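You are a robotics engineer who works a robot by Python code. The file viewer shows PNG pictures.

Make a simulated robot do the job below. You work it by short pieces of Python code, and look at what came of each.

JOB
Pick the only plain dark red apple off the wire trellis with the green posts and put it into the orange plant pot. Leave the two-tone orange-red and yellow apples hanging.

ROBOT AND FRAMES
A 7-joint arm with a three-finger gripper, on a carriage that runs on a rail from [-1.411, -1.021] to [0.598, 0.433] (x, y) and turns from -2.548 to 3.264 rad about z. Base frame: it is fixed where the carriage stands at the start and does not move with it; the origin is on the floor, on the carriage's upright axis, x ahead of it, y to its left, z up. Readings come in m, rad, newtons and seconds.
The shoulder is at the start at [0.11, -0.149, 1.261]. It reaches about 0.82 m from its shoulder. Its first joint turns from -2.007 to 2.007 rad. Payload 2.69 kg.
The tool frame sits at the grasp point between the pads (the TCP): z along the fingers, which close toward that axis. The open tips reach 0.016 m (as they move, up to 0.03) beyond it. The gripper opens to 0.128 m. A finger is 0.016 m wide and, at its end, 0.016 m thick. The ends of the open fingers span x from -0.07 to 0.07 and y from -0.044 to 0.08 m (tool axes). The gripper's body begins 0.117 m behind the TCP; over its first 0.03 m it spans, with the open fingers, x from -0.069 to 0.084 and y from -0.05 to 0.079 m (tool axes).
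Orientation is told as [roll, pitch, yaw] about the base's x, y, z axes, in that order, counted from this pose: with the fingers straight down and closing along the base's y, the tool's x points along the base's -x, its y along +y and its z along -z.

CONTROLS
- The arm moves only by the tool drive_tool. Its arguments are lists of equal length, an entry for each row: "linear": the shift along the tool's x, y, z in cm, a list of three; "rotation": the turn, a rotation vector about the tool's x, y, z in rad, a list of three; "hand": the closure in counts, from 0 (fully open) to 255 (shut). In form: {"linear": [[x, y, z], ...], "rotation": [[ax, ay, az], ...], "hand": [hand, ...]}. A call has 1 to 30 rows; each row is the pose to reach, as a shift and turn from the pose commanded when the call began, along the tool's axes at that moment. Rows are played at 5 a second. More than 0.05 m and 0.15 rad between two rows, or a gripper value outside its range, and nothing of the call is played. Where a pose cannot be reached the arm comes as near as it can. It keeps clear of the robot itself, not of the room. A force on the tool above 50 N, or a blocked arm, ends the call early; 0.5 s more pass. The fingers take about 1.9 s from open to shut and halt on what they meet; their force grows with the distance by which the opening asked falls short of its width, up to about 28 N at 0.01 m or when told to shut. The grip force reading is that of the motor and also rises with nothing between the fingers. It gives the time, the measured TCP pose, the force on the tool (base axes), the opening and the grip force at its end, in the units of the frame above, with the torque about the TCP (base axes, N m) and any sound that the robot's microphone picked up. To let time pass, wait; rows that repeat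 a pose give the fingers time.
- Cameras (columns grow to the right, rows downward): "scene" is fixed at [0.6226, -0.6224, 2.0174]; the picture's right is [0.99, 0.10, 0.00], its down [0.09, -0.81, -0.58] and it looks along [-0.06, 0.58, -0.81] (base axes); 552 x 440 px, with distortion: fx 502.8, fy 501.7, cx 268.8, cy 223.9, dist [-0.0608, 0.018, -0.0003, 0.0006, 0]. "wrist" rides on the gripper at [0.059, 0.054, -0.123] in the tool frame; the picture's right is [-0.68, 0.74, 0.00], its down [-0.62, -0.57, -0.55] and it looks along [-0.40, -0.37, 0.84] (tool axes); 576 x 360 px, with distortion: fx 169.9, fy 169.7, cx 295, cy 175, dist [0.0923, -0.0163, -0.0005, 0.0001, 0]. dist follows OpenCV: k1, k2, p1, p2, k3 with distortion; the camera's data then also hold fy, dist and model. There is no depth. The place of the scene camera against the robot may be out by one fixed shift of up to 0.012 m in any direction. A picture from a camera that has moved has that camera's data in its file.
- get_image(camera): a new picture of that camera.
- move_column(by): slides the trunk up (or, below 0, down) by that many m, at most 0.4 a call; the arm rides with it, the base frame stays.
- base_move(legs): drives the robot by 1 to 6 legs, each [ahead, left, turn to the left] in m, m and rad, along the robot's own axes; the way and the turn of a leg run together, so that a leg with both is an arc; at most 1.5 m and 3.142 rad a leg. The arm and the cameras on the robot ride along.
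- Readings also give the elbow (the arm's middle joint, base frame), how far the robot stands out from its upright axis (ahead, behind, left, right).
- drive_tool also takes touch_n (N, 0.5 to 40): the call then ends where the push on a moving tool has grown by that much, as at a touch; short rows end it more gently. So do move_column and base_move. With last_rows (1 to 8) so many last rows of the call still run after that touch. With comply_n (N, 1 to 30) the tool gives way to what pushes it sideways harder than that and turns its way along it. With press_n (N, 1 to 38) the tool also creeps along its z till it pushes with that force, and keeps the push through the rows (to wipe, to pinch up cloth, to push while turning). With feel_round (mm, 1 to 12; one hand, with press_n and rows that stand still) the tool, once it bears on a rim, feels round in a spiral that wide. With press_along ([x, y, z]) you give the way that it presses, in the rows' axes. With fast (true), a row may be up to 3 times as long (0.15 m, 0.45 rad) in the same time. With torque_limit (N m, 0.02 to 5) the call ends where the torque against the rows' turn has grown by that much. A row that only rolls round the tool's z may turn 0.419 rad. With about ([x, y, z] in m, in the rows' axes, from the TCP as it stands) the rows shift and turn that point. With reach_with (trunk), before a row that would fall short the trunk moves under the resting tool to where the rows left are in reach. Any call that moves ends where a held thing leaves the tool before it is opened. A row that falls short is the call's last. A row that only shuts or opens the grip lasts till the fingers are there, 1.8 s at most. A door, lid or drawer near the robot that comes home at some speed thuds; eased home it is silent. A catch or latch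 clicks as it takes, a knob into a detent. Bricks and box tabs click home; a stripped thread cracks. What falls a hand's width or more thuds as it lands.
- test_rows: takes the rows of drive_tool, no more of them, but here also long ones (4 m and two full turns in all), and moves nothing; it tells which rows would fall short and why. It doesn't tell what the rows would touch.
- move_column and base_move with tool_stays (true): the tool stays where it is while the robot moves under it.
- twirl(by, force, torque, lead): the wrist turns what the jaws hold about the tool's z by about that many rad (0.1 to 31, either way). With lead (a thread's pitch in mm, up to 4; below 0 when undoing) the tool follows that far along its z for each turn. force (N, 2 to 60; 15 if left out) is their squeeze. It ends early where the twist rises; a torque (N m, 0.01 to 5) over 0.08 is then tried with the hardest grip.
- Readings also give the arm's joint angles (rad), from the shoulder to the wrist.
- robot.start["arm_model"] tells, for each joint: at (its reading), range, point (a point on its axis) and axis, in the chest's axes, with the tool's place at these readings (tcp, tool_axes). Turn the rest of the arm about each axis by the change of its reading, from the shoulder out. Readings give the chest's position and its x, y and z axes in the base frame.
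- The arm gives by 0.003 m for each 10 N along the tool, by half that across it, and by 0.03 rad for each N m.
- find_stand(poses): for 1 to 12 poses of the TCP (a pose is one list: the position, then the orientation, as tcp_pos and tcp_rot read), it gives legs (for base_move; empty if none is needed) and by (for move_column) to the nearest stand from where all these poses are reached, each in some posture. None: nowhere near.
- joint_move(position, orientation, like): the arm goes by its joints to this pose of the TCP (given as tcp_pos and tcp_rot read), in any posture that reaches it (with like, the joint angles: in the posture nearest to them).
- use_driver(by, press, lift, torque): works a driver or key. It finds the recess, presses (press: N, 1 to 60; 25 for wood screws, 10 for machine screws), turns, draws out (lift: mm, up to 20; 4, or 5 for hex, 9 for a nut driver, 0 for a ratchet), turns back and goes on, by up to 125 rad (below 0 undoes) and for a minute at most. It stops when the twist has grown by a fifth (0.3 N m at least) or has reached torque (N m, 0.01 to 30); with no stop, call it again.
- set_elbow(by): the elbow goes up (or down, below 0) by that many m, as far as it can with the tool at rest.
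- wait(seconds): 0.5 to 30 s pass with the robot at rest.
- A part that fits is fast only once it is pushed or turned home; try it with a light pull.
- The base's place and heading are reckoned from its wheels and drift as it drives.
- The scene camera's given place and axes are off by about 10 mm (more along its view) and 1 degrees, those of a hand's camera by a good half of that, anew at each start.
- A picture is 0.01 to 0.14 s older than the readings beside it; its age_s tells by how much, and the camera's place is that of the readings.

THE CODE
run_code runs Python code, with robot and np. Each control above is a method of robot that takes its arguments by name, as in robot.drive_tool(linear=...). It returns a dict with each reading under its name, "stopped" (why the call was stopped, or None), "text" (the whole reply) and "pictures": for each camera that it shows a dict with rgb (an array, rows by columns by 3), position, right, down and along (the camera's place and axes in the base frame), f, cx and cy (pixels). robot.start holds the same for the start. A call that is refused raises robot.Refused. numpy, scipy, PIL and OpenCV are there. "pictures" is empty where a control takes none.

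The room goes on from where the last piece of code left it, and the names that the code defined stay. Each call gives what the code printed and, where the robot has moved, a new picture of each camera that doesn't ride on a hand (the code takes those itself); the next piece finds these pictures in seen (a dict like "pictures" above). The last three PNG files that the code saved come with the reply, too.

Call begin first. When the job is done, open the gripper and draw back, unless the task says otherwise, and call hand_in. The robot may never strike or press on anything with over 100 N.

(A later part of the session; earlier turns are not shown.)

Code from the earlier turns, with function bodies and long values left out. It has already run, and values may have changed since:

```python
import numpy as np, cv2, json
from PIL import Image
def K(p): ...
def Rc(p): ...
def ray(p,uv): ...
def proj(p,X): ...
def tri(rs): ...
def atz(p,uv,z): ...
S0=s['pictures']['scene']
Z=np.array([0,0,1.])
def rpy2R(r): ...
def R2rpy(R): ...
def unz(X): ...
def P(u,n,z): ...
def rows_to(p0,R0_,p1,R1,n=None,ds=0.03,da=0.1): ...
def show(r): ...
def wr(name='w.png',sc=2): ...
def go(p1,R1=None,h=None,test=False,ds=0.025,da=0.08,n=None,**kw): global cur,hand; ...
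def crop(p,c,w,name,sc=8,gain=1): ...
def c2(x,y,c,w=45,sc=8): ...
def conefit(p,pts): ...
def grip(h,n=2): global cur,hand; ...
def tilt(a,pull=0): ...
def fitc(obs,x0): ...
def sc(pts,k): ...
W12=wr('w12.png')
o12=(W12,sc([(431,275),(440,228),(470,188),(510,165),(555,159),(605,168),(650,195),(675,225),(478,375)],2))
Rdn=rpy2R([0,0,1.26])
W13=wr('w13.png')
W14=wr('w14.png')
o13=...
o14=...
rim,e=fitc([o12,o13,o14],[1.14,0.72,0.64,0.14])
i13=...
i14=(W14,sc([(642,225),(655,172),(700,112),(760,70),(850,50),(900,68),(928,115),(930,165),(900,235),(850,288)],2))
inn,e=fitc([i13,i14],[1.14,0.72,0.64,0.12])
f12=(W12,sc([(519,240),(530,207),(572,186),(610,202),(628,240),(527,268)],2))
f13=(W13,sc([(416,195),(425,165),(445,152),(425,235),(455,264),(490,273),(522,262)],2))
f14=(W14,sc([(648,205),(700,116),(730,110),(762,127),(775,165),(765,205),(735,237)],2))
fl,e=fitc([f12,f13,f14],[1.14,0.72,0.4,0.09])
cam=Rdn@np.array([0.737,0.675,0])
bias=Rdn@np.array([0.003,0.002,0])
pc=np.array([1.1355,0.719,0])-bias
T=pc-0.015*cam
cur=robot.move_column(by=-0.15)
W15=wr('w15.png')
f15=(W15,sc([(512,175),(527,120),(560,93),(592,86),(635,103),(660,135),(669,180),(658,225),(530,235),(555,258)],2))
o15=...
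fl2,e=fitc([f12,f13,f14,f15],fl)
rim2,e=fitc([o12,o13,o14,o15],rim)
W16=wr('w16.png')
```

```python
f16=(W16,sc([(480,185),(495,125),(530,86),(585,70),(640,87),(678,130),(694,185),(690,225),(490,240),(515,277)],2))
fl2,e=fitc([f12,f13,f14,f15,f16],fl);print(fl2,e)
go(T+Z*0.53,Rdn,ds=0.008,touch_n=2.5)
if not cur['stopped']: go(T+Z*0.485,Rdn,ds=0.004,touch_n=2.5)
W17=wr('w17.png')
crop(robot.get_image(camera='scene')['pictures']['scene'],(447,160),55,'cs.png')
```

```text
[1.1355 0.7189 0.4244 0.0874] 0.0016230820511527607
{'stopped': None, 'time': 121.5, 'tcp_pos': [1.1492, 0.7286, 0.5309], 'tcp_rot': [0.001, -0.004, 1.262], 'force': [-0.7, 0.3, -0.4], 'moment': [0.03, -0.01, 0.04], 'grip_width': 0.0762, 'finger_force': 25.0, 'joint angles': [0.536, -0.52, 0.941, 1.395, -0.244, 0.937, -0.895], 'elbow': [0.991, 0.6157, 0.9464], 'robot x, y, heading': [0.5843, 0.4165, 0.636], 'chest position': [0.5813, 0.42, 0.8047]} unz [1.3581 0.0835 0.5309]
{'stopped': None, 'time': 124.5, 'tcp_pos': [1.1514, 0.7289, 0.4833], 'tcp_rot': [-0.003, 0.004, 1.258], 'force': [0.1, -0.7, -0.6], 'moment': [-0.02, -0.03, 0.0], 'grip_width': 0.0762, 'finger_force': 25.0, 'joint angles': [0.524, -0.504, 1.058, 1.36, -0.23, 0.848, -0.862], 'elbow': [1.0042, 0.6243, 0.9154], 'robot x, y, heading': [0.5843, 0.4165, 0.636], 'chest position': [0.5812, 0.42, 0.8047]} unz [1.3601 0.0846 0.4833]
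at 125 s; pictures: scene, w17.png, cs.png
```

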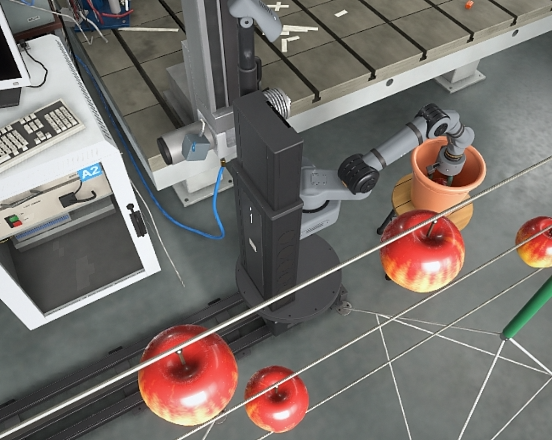

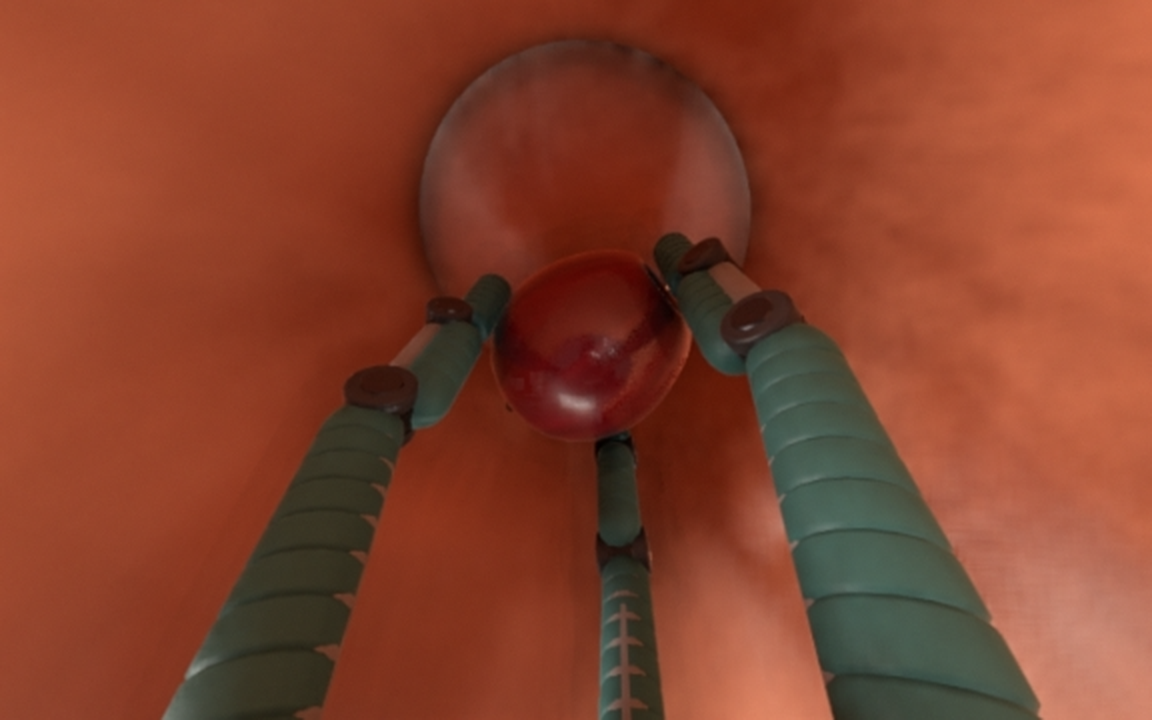

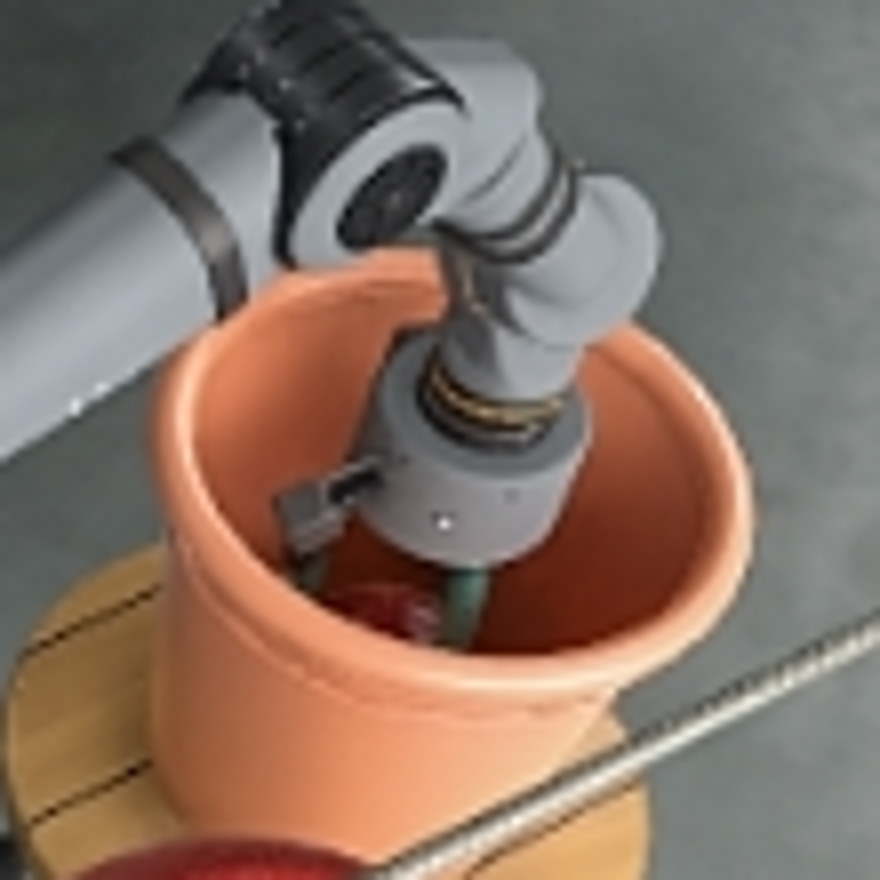

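```python
go(T+Z*0.45,Rdn,ds=0.0015,touch_n=2.0)
cur=robot.wait(seconds=0.7);print(cur['text'])
W18=wr('w18.png')
```

```text
{'stopped': None, 'time': 132.1, 'tcp_pos': [1.1525, 0.7285, 0.4508], 'tcp_rot': [0.003, -0.002, 1.261], 'force': [1.1, 0.2, 0.2], 'moment': [-0.01, 0.0, 0.01], 'grip_width': 0.0762, 'finger_force': 25.3, 'joint angles': [0.525, -0.501, 1.138, 1.339, -0.197, 0.77, -0.853], 'elbow': [1.0123, 0.6283, 0.8937], 'robot x, y, heading': [0.5844, 0.4165, 0.636], 'chest position': [0.5813, 0.4201, 0.8047]} unz [1.3608 0.0856 0.4508]
time: 132.9
tcp_pos: [1.1525, 0.7284, 0.4509]
tcp_rot: [0.003, -0.002, 1.261]
force: [0.4, 0.6, -0.7]
mean force: [-0.1, -0.2, -0.7]
moment: [-0.01, 0.0, -0.02]
grip_width: 0.0762
finger_force: 24.9
joint angles: [0.525, -0.501, 1.138, 1.34, -0.197, 0.77, -0.853]
elbow: [1.0131, 0.6332, 0.8971]
trunk travel left (down, up): [-0.421, 0.569]
robot x, y, heading: [0.5843, 0.4165, 0.636]
stands out: [0.712, 2.67, 0.231, 0.219]
chest position: [0.5813, 0.42, 0.8047]
chest axes: [[0.8068, 0.5908, 0.0], [-0.5908, 0.8068, 0.0], [0.0, 0.0, 1.0]]
at 133 s; pictures: scene, w18.png
```

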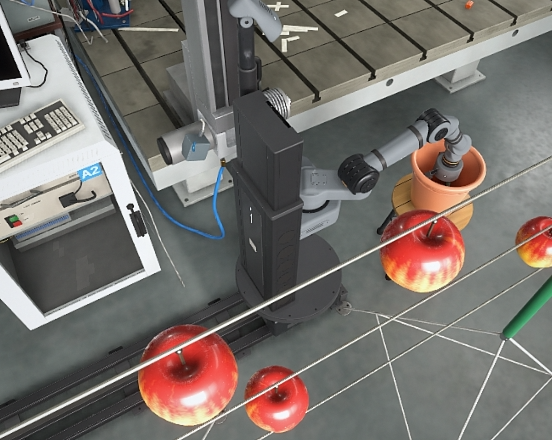

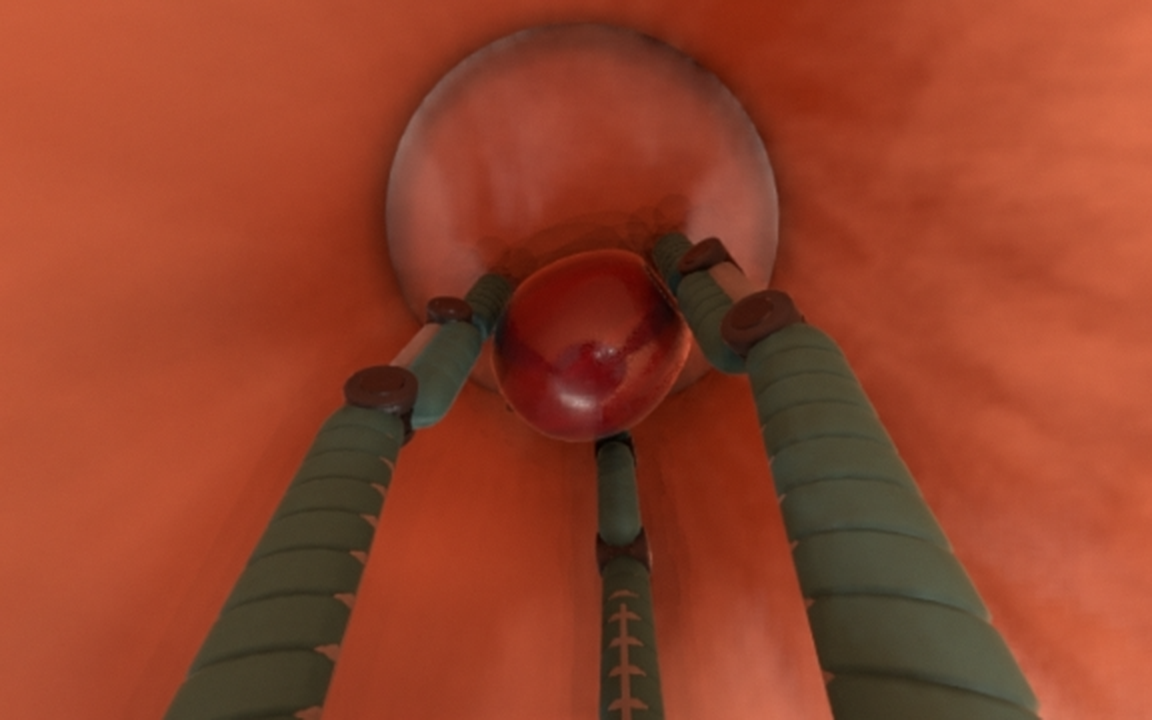

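```python
go(T+Z*0.435,Rdn,ds=0.001,touch_n=2.0)
cur=robot.wait(seconds=0.7);print(cur['text'])
W18=wr('w18.png')
```

```text
{'stopped': "stopped in row 2: the force on the tool changed by as much as was asked; the commanded pose now lies on the row's line, as far along as the tool got", 'time': 136.0, 'tcp_pos': [1.1524, 0.7284, 0.4504], 'tcp_rot': [0.001, -0.002, 1.261], 'force': [-1.0, -0.3, 0.0], 'moment': [0.02, 0.0, 0.01], 'grip_width': 0.0762, 'finger_force': 24.6, 'joint angles': [0.525, -0.501, 1.14, 1.34, -0.197, 0.768, -0.853], 'elbow': [1.0124, 0.6282, 0.8917], 'robot x, y, heading': [0.5844, 0.4165, 0.636], 'chest position': [0.5812, 0.42, 0.8047]} unz [1.3606 0.0856 0.4504]
time: 136.8
tcp_pos: [1.1524, 0.7284, 0.4504]
tcp_rot: [0.001, -0.002, 1.261]
force: [-1.0, 0.3, 0.5]
mean force: [0.22, 0.14, 0.07]
moment: [-0.03, 0.01, 0.0]
grip_width: 0.0762
finger_force: 25.6
joint angles: [0.525, -0.501, 1.14, 1.34, -0.195, 0.768, -0.853]
elbow: [1.0124, 0.6282, 0.8917]
trunk travel left (down, up): [-0.422, 0.568]
robot x, y, heading: [0.5843, 0.4165, 0.636]
stands out: [0.712, 2.67, 0.231, 0.219]
chest position: [0.5812, 0.42, 0.8047]
chest axes: [[0.8068, 0.5908, 0.0], [-0.5908, 0.8068, 0.0], [0.0, 0.0, 1.0]]
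at 137 s; pictures: scene, w18.png
```

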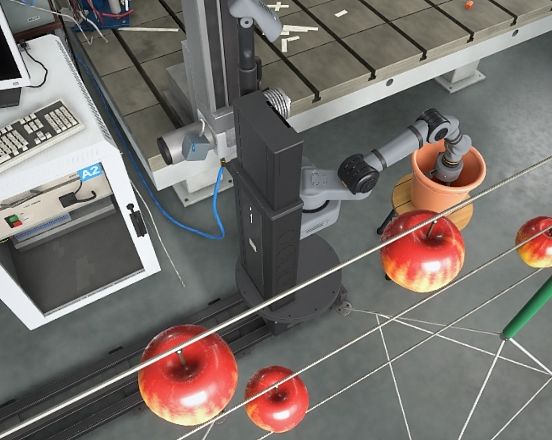

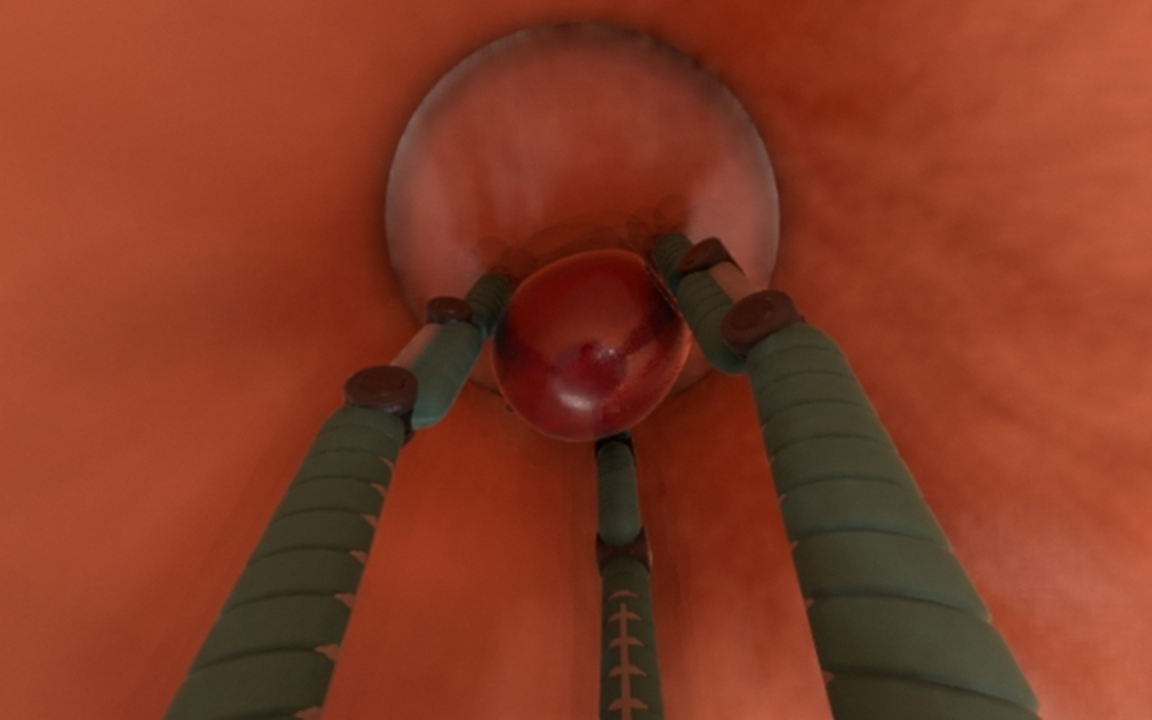

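```python
grip(104,2);grip(90,2);grip(68,3)
cur=robot.wait(seconds=1);print(cur['text'])
W19=wr('w19.png')
```

```text
104 None 0.0773 4.8 [ 0.1119  0.6982 -0.8   ] [0.0, 0.01, 0.02]
90 None 0.0832 0.1 [ 0.4136  0.7931 -0.7   ] [-0.02, -0.01, -0.03]
68 None 0.0945 0.0 [ 0.1535 -0.3827  0.1   ] [0.01, -0.02, 0.02]
time: 142.2
tcp_pos: [1.1524, 0.7284, 0.4503]
tcp_rot: [0.003, -0.002, 1.261]
force: [0.0, -0.3, -0.8]
mean force: [0.06, 0.09, 0.04]
moment: [-0.01, 0.01, -0.02]
grip_width: 0.0945
finger_force: 0.0
joint angles: [0.525, -0.501, 1.14, 1.34, -0.195, 0.768, -0.853]
elbow: [1.0124, 0.6282, 0.8917]
trunk travel left (down, up): [-0.422, 0.568]
robot x, y, heading: [0.5843, 0.4165, 0.636]
stands out: [0.715, 2.67, 0.231, 0.218]
chest position: [0.5812, 0.42, 0.8047]
chest axes: [[0.8068, 0.5908, 0.0], [-0.5908, 0.8068, 0.0], [0.0, 0.0, 1.0]]
at 142 s; pictures: scene, w19.png
```

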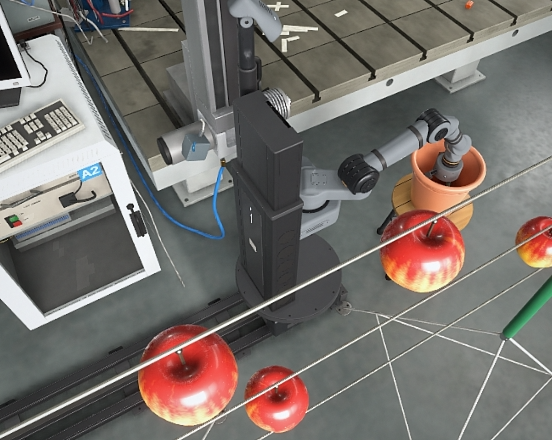

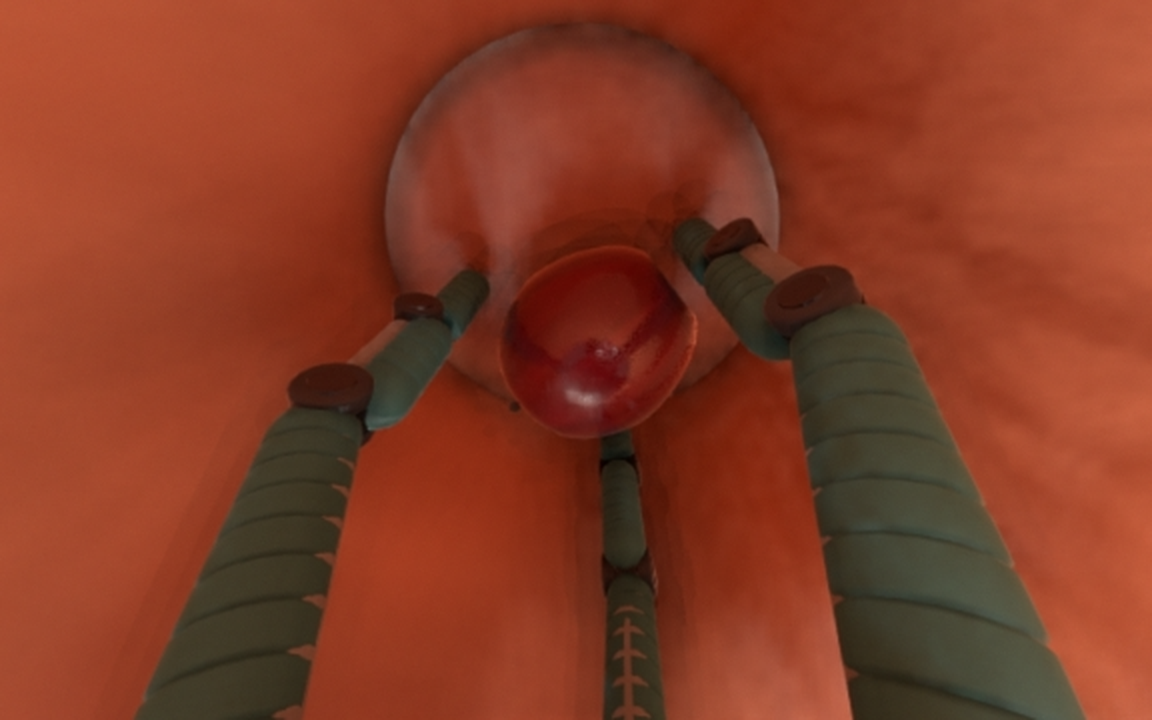

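```python
go(T+Z*0.54,Rdn,ds=0.006,touch_n=4)
if not cur['stopped']: go(T+Z*0.74,Rdn,ds=0.015,touch_n=4)
if not cur['stopped']:
    grip(0,3)
W20=wr('w20.png')
```

```text
{'stopped': None, 'time': 146.3, 'tcp_pos': [1.1519, 0.7282, 0.5406], 'tcp_rot': [0.001, -0.004, 1.261], 'force': [0.3, 0.0, -0.4], 'moment': [-0.02, -0.02, 0.03], 'grip_width': 0.0945, 'finger_force': 0.0, 'joint angles': [0.517, -0.492, 0.918, 1.391, -0.255, 0.969, -0.911], 'elbow': [0.9925, 0.6159, 0.9503], 'robot x, y, heading': [0.5843, 0.4165, 0.636], 'chest position': [0.5812, 0.42, 0.8047]} unz [1.3601 0.0854 0.5406]
{'stopped': None, 'time': 154.6, 'tcp_pos': [1.1496, 0.7307, 0.7411], 'tcp_rot': [-0.003, 0.003, 1.261], 'force': [-0.5, -0.9, 1.0], 'moment': [0.01, -0.03, -0.02], 'grip_width': 0.0945, 'finger_force': 0.2, 'joint angles': [0.379, -0.321, 0.649, 1.037, -0.546, 1.752, -1.227], 'elbow': [0.9492, 0.6041, 1.0111], 'robot x, y, heading': [0.5843, 0.4165, 0.636], 'chest position': [0.5812, 0.42, 0.8047]} unz [1.3597 0.0821 0.7411]
0 None 0.1278 0.1 [-0.6843 -0.2484 -0.3   ] [0.02, 0.0, 0.02]
at 156 s; pictures: scene, w20.png
```

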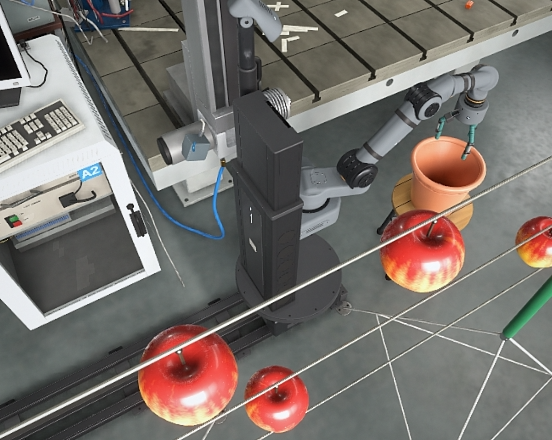

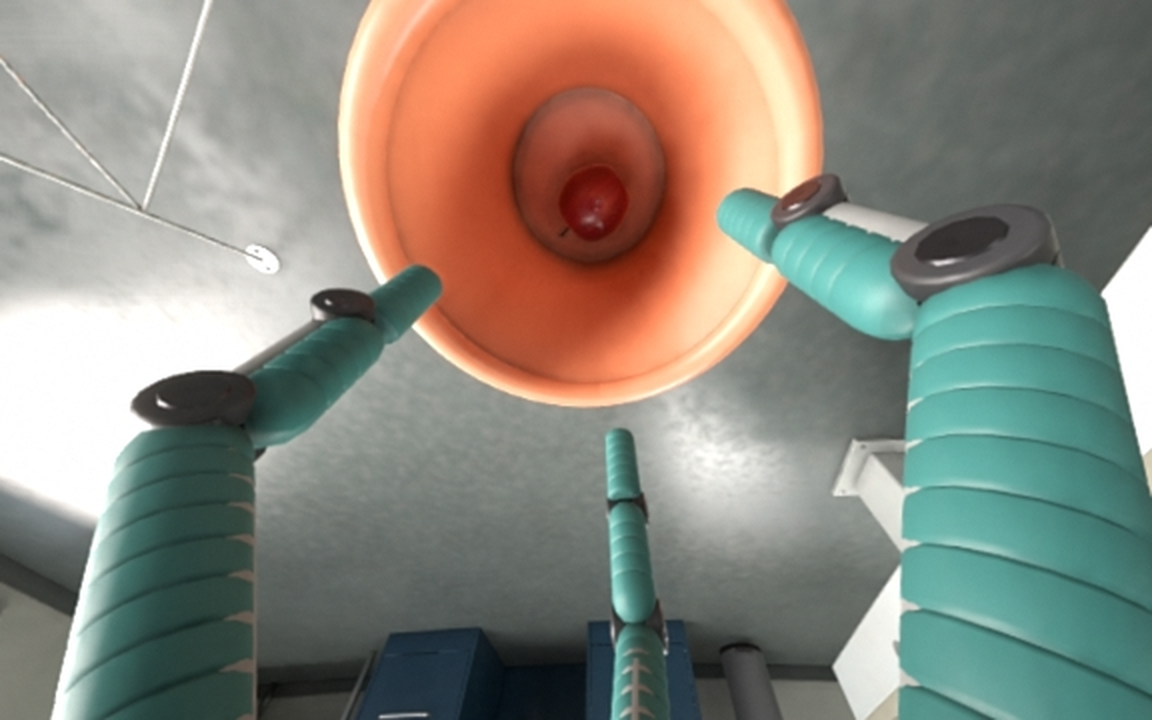

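```python
cur=robot.move_column(by=0.25);show(cur)
cur=robot.wait(seconds=3);print(cur['text'])
W21=wr('w21.png')
Sf=robot.get_image(camera='scene')['pictures']['scene']
Image.fromarray(np.hstack([S0['rgb'],Sf['rgb']])).resize((1656,660),Image.LANCZOS).save('cmp.png')
```

```text
{'stopped': None, 'time': 159.5, 'tcp_pos': [1.1489, 0.7324, 0.9894], 'tcp_rot': [-0.003, 0.005, 1.261], 'force': [-0.6, 0.1, 0.4], 'moment': [-0.01, 0.0, -0.05], 'grip_width': 0.1278, 'finger_force': 0.0, 'joint angles': [0.393, -0.339, 0.654, 1.023, -0.552, 1.766, -1.227], 'elbow': [0.9525, 0.6013, 1.2613], 'robot x, y, heading': [0.5844, 0.4165, 0.636], 'chest position': [0.583, 0.4186, 1.0535]} unz [1.3601 0.0803 0.9894]
time: 162.5
tcp_pos: [1.1489, 0.7321, 0.9898]
tcp_rot: [-0.003, 0.003, 1.261]
force: [0.1, -0.7, 0.7]
mean force: [-0.01, -0.13, -0.02]
moment: [-0.02, 0.0, 0.01]
grip_width: 0.1278
finger_force: 0.0
joint angles: [0.393, -0.339, 0.654, 1.023, -0.552, 1.766, -1.227]
elbow: [0.9525, 0.6013, 1.2613]
trunk travel left (down, up): [-0.672, 0.318]
robot x, y, heading: [0.5843, 0.4165, 0.636]
stands out: [0.731, 2.67, 0.231, 0.219]
chest position: [0.5829, 0.4184, 1.0535]
chest axes: [[0.8068, 0.5908, 0.0], [-0.5908, 0.8068, 0.0], [0.0, 0.0, 1.0]]
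at 162 s; pictures: scene, w21.png, cmp.png
```

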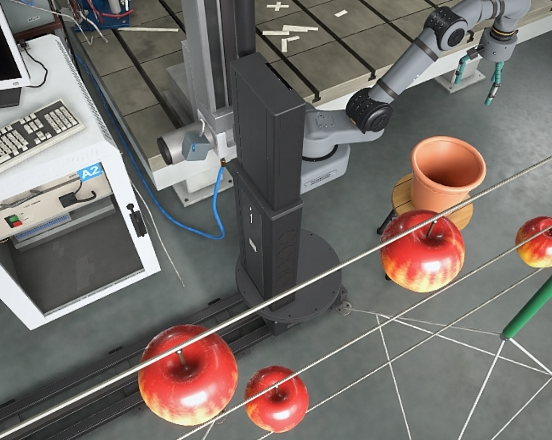

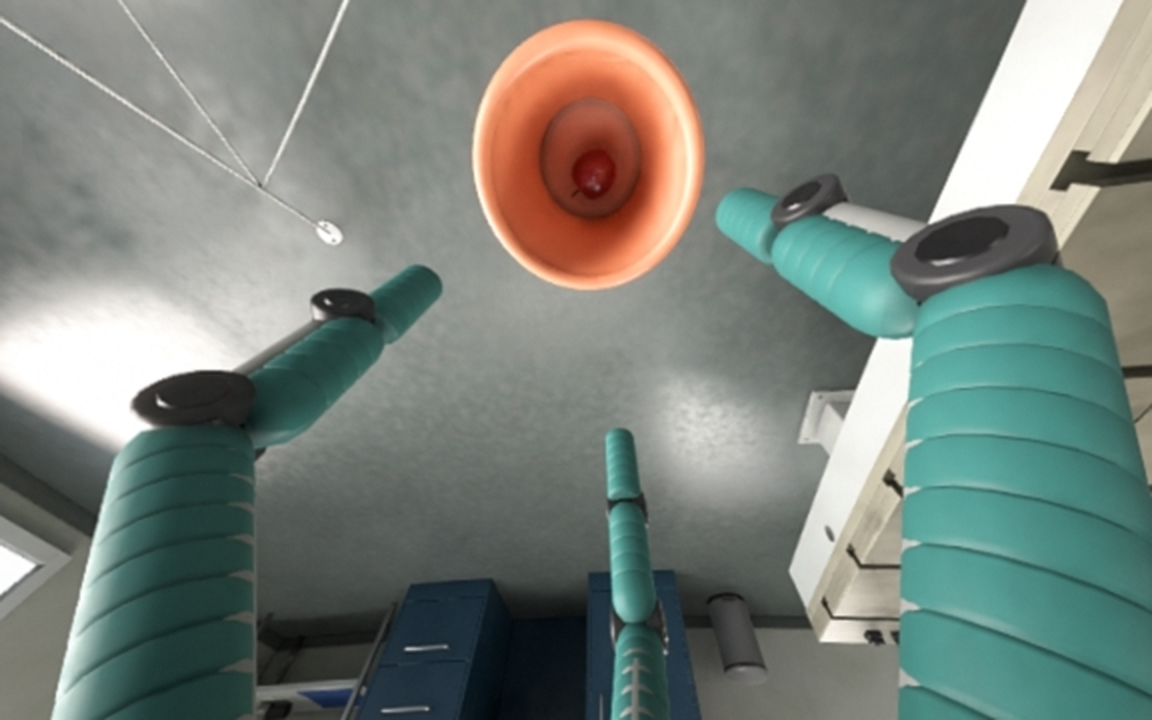

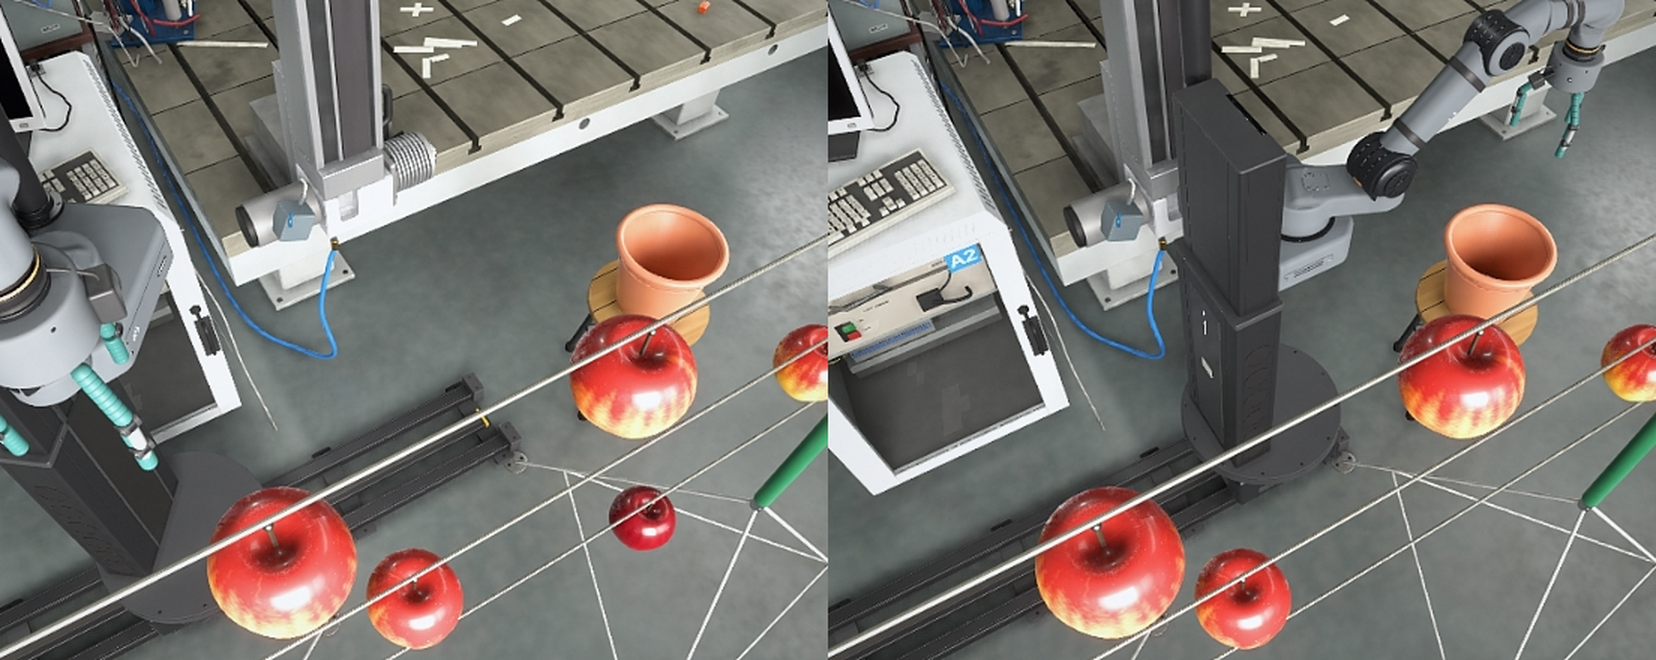

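Request:
hand_in()

```text
Handed in.
```

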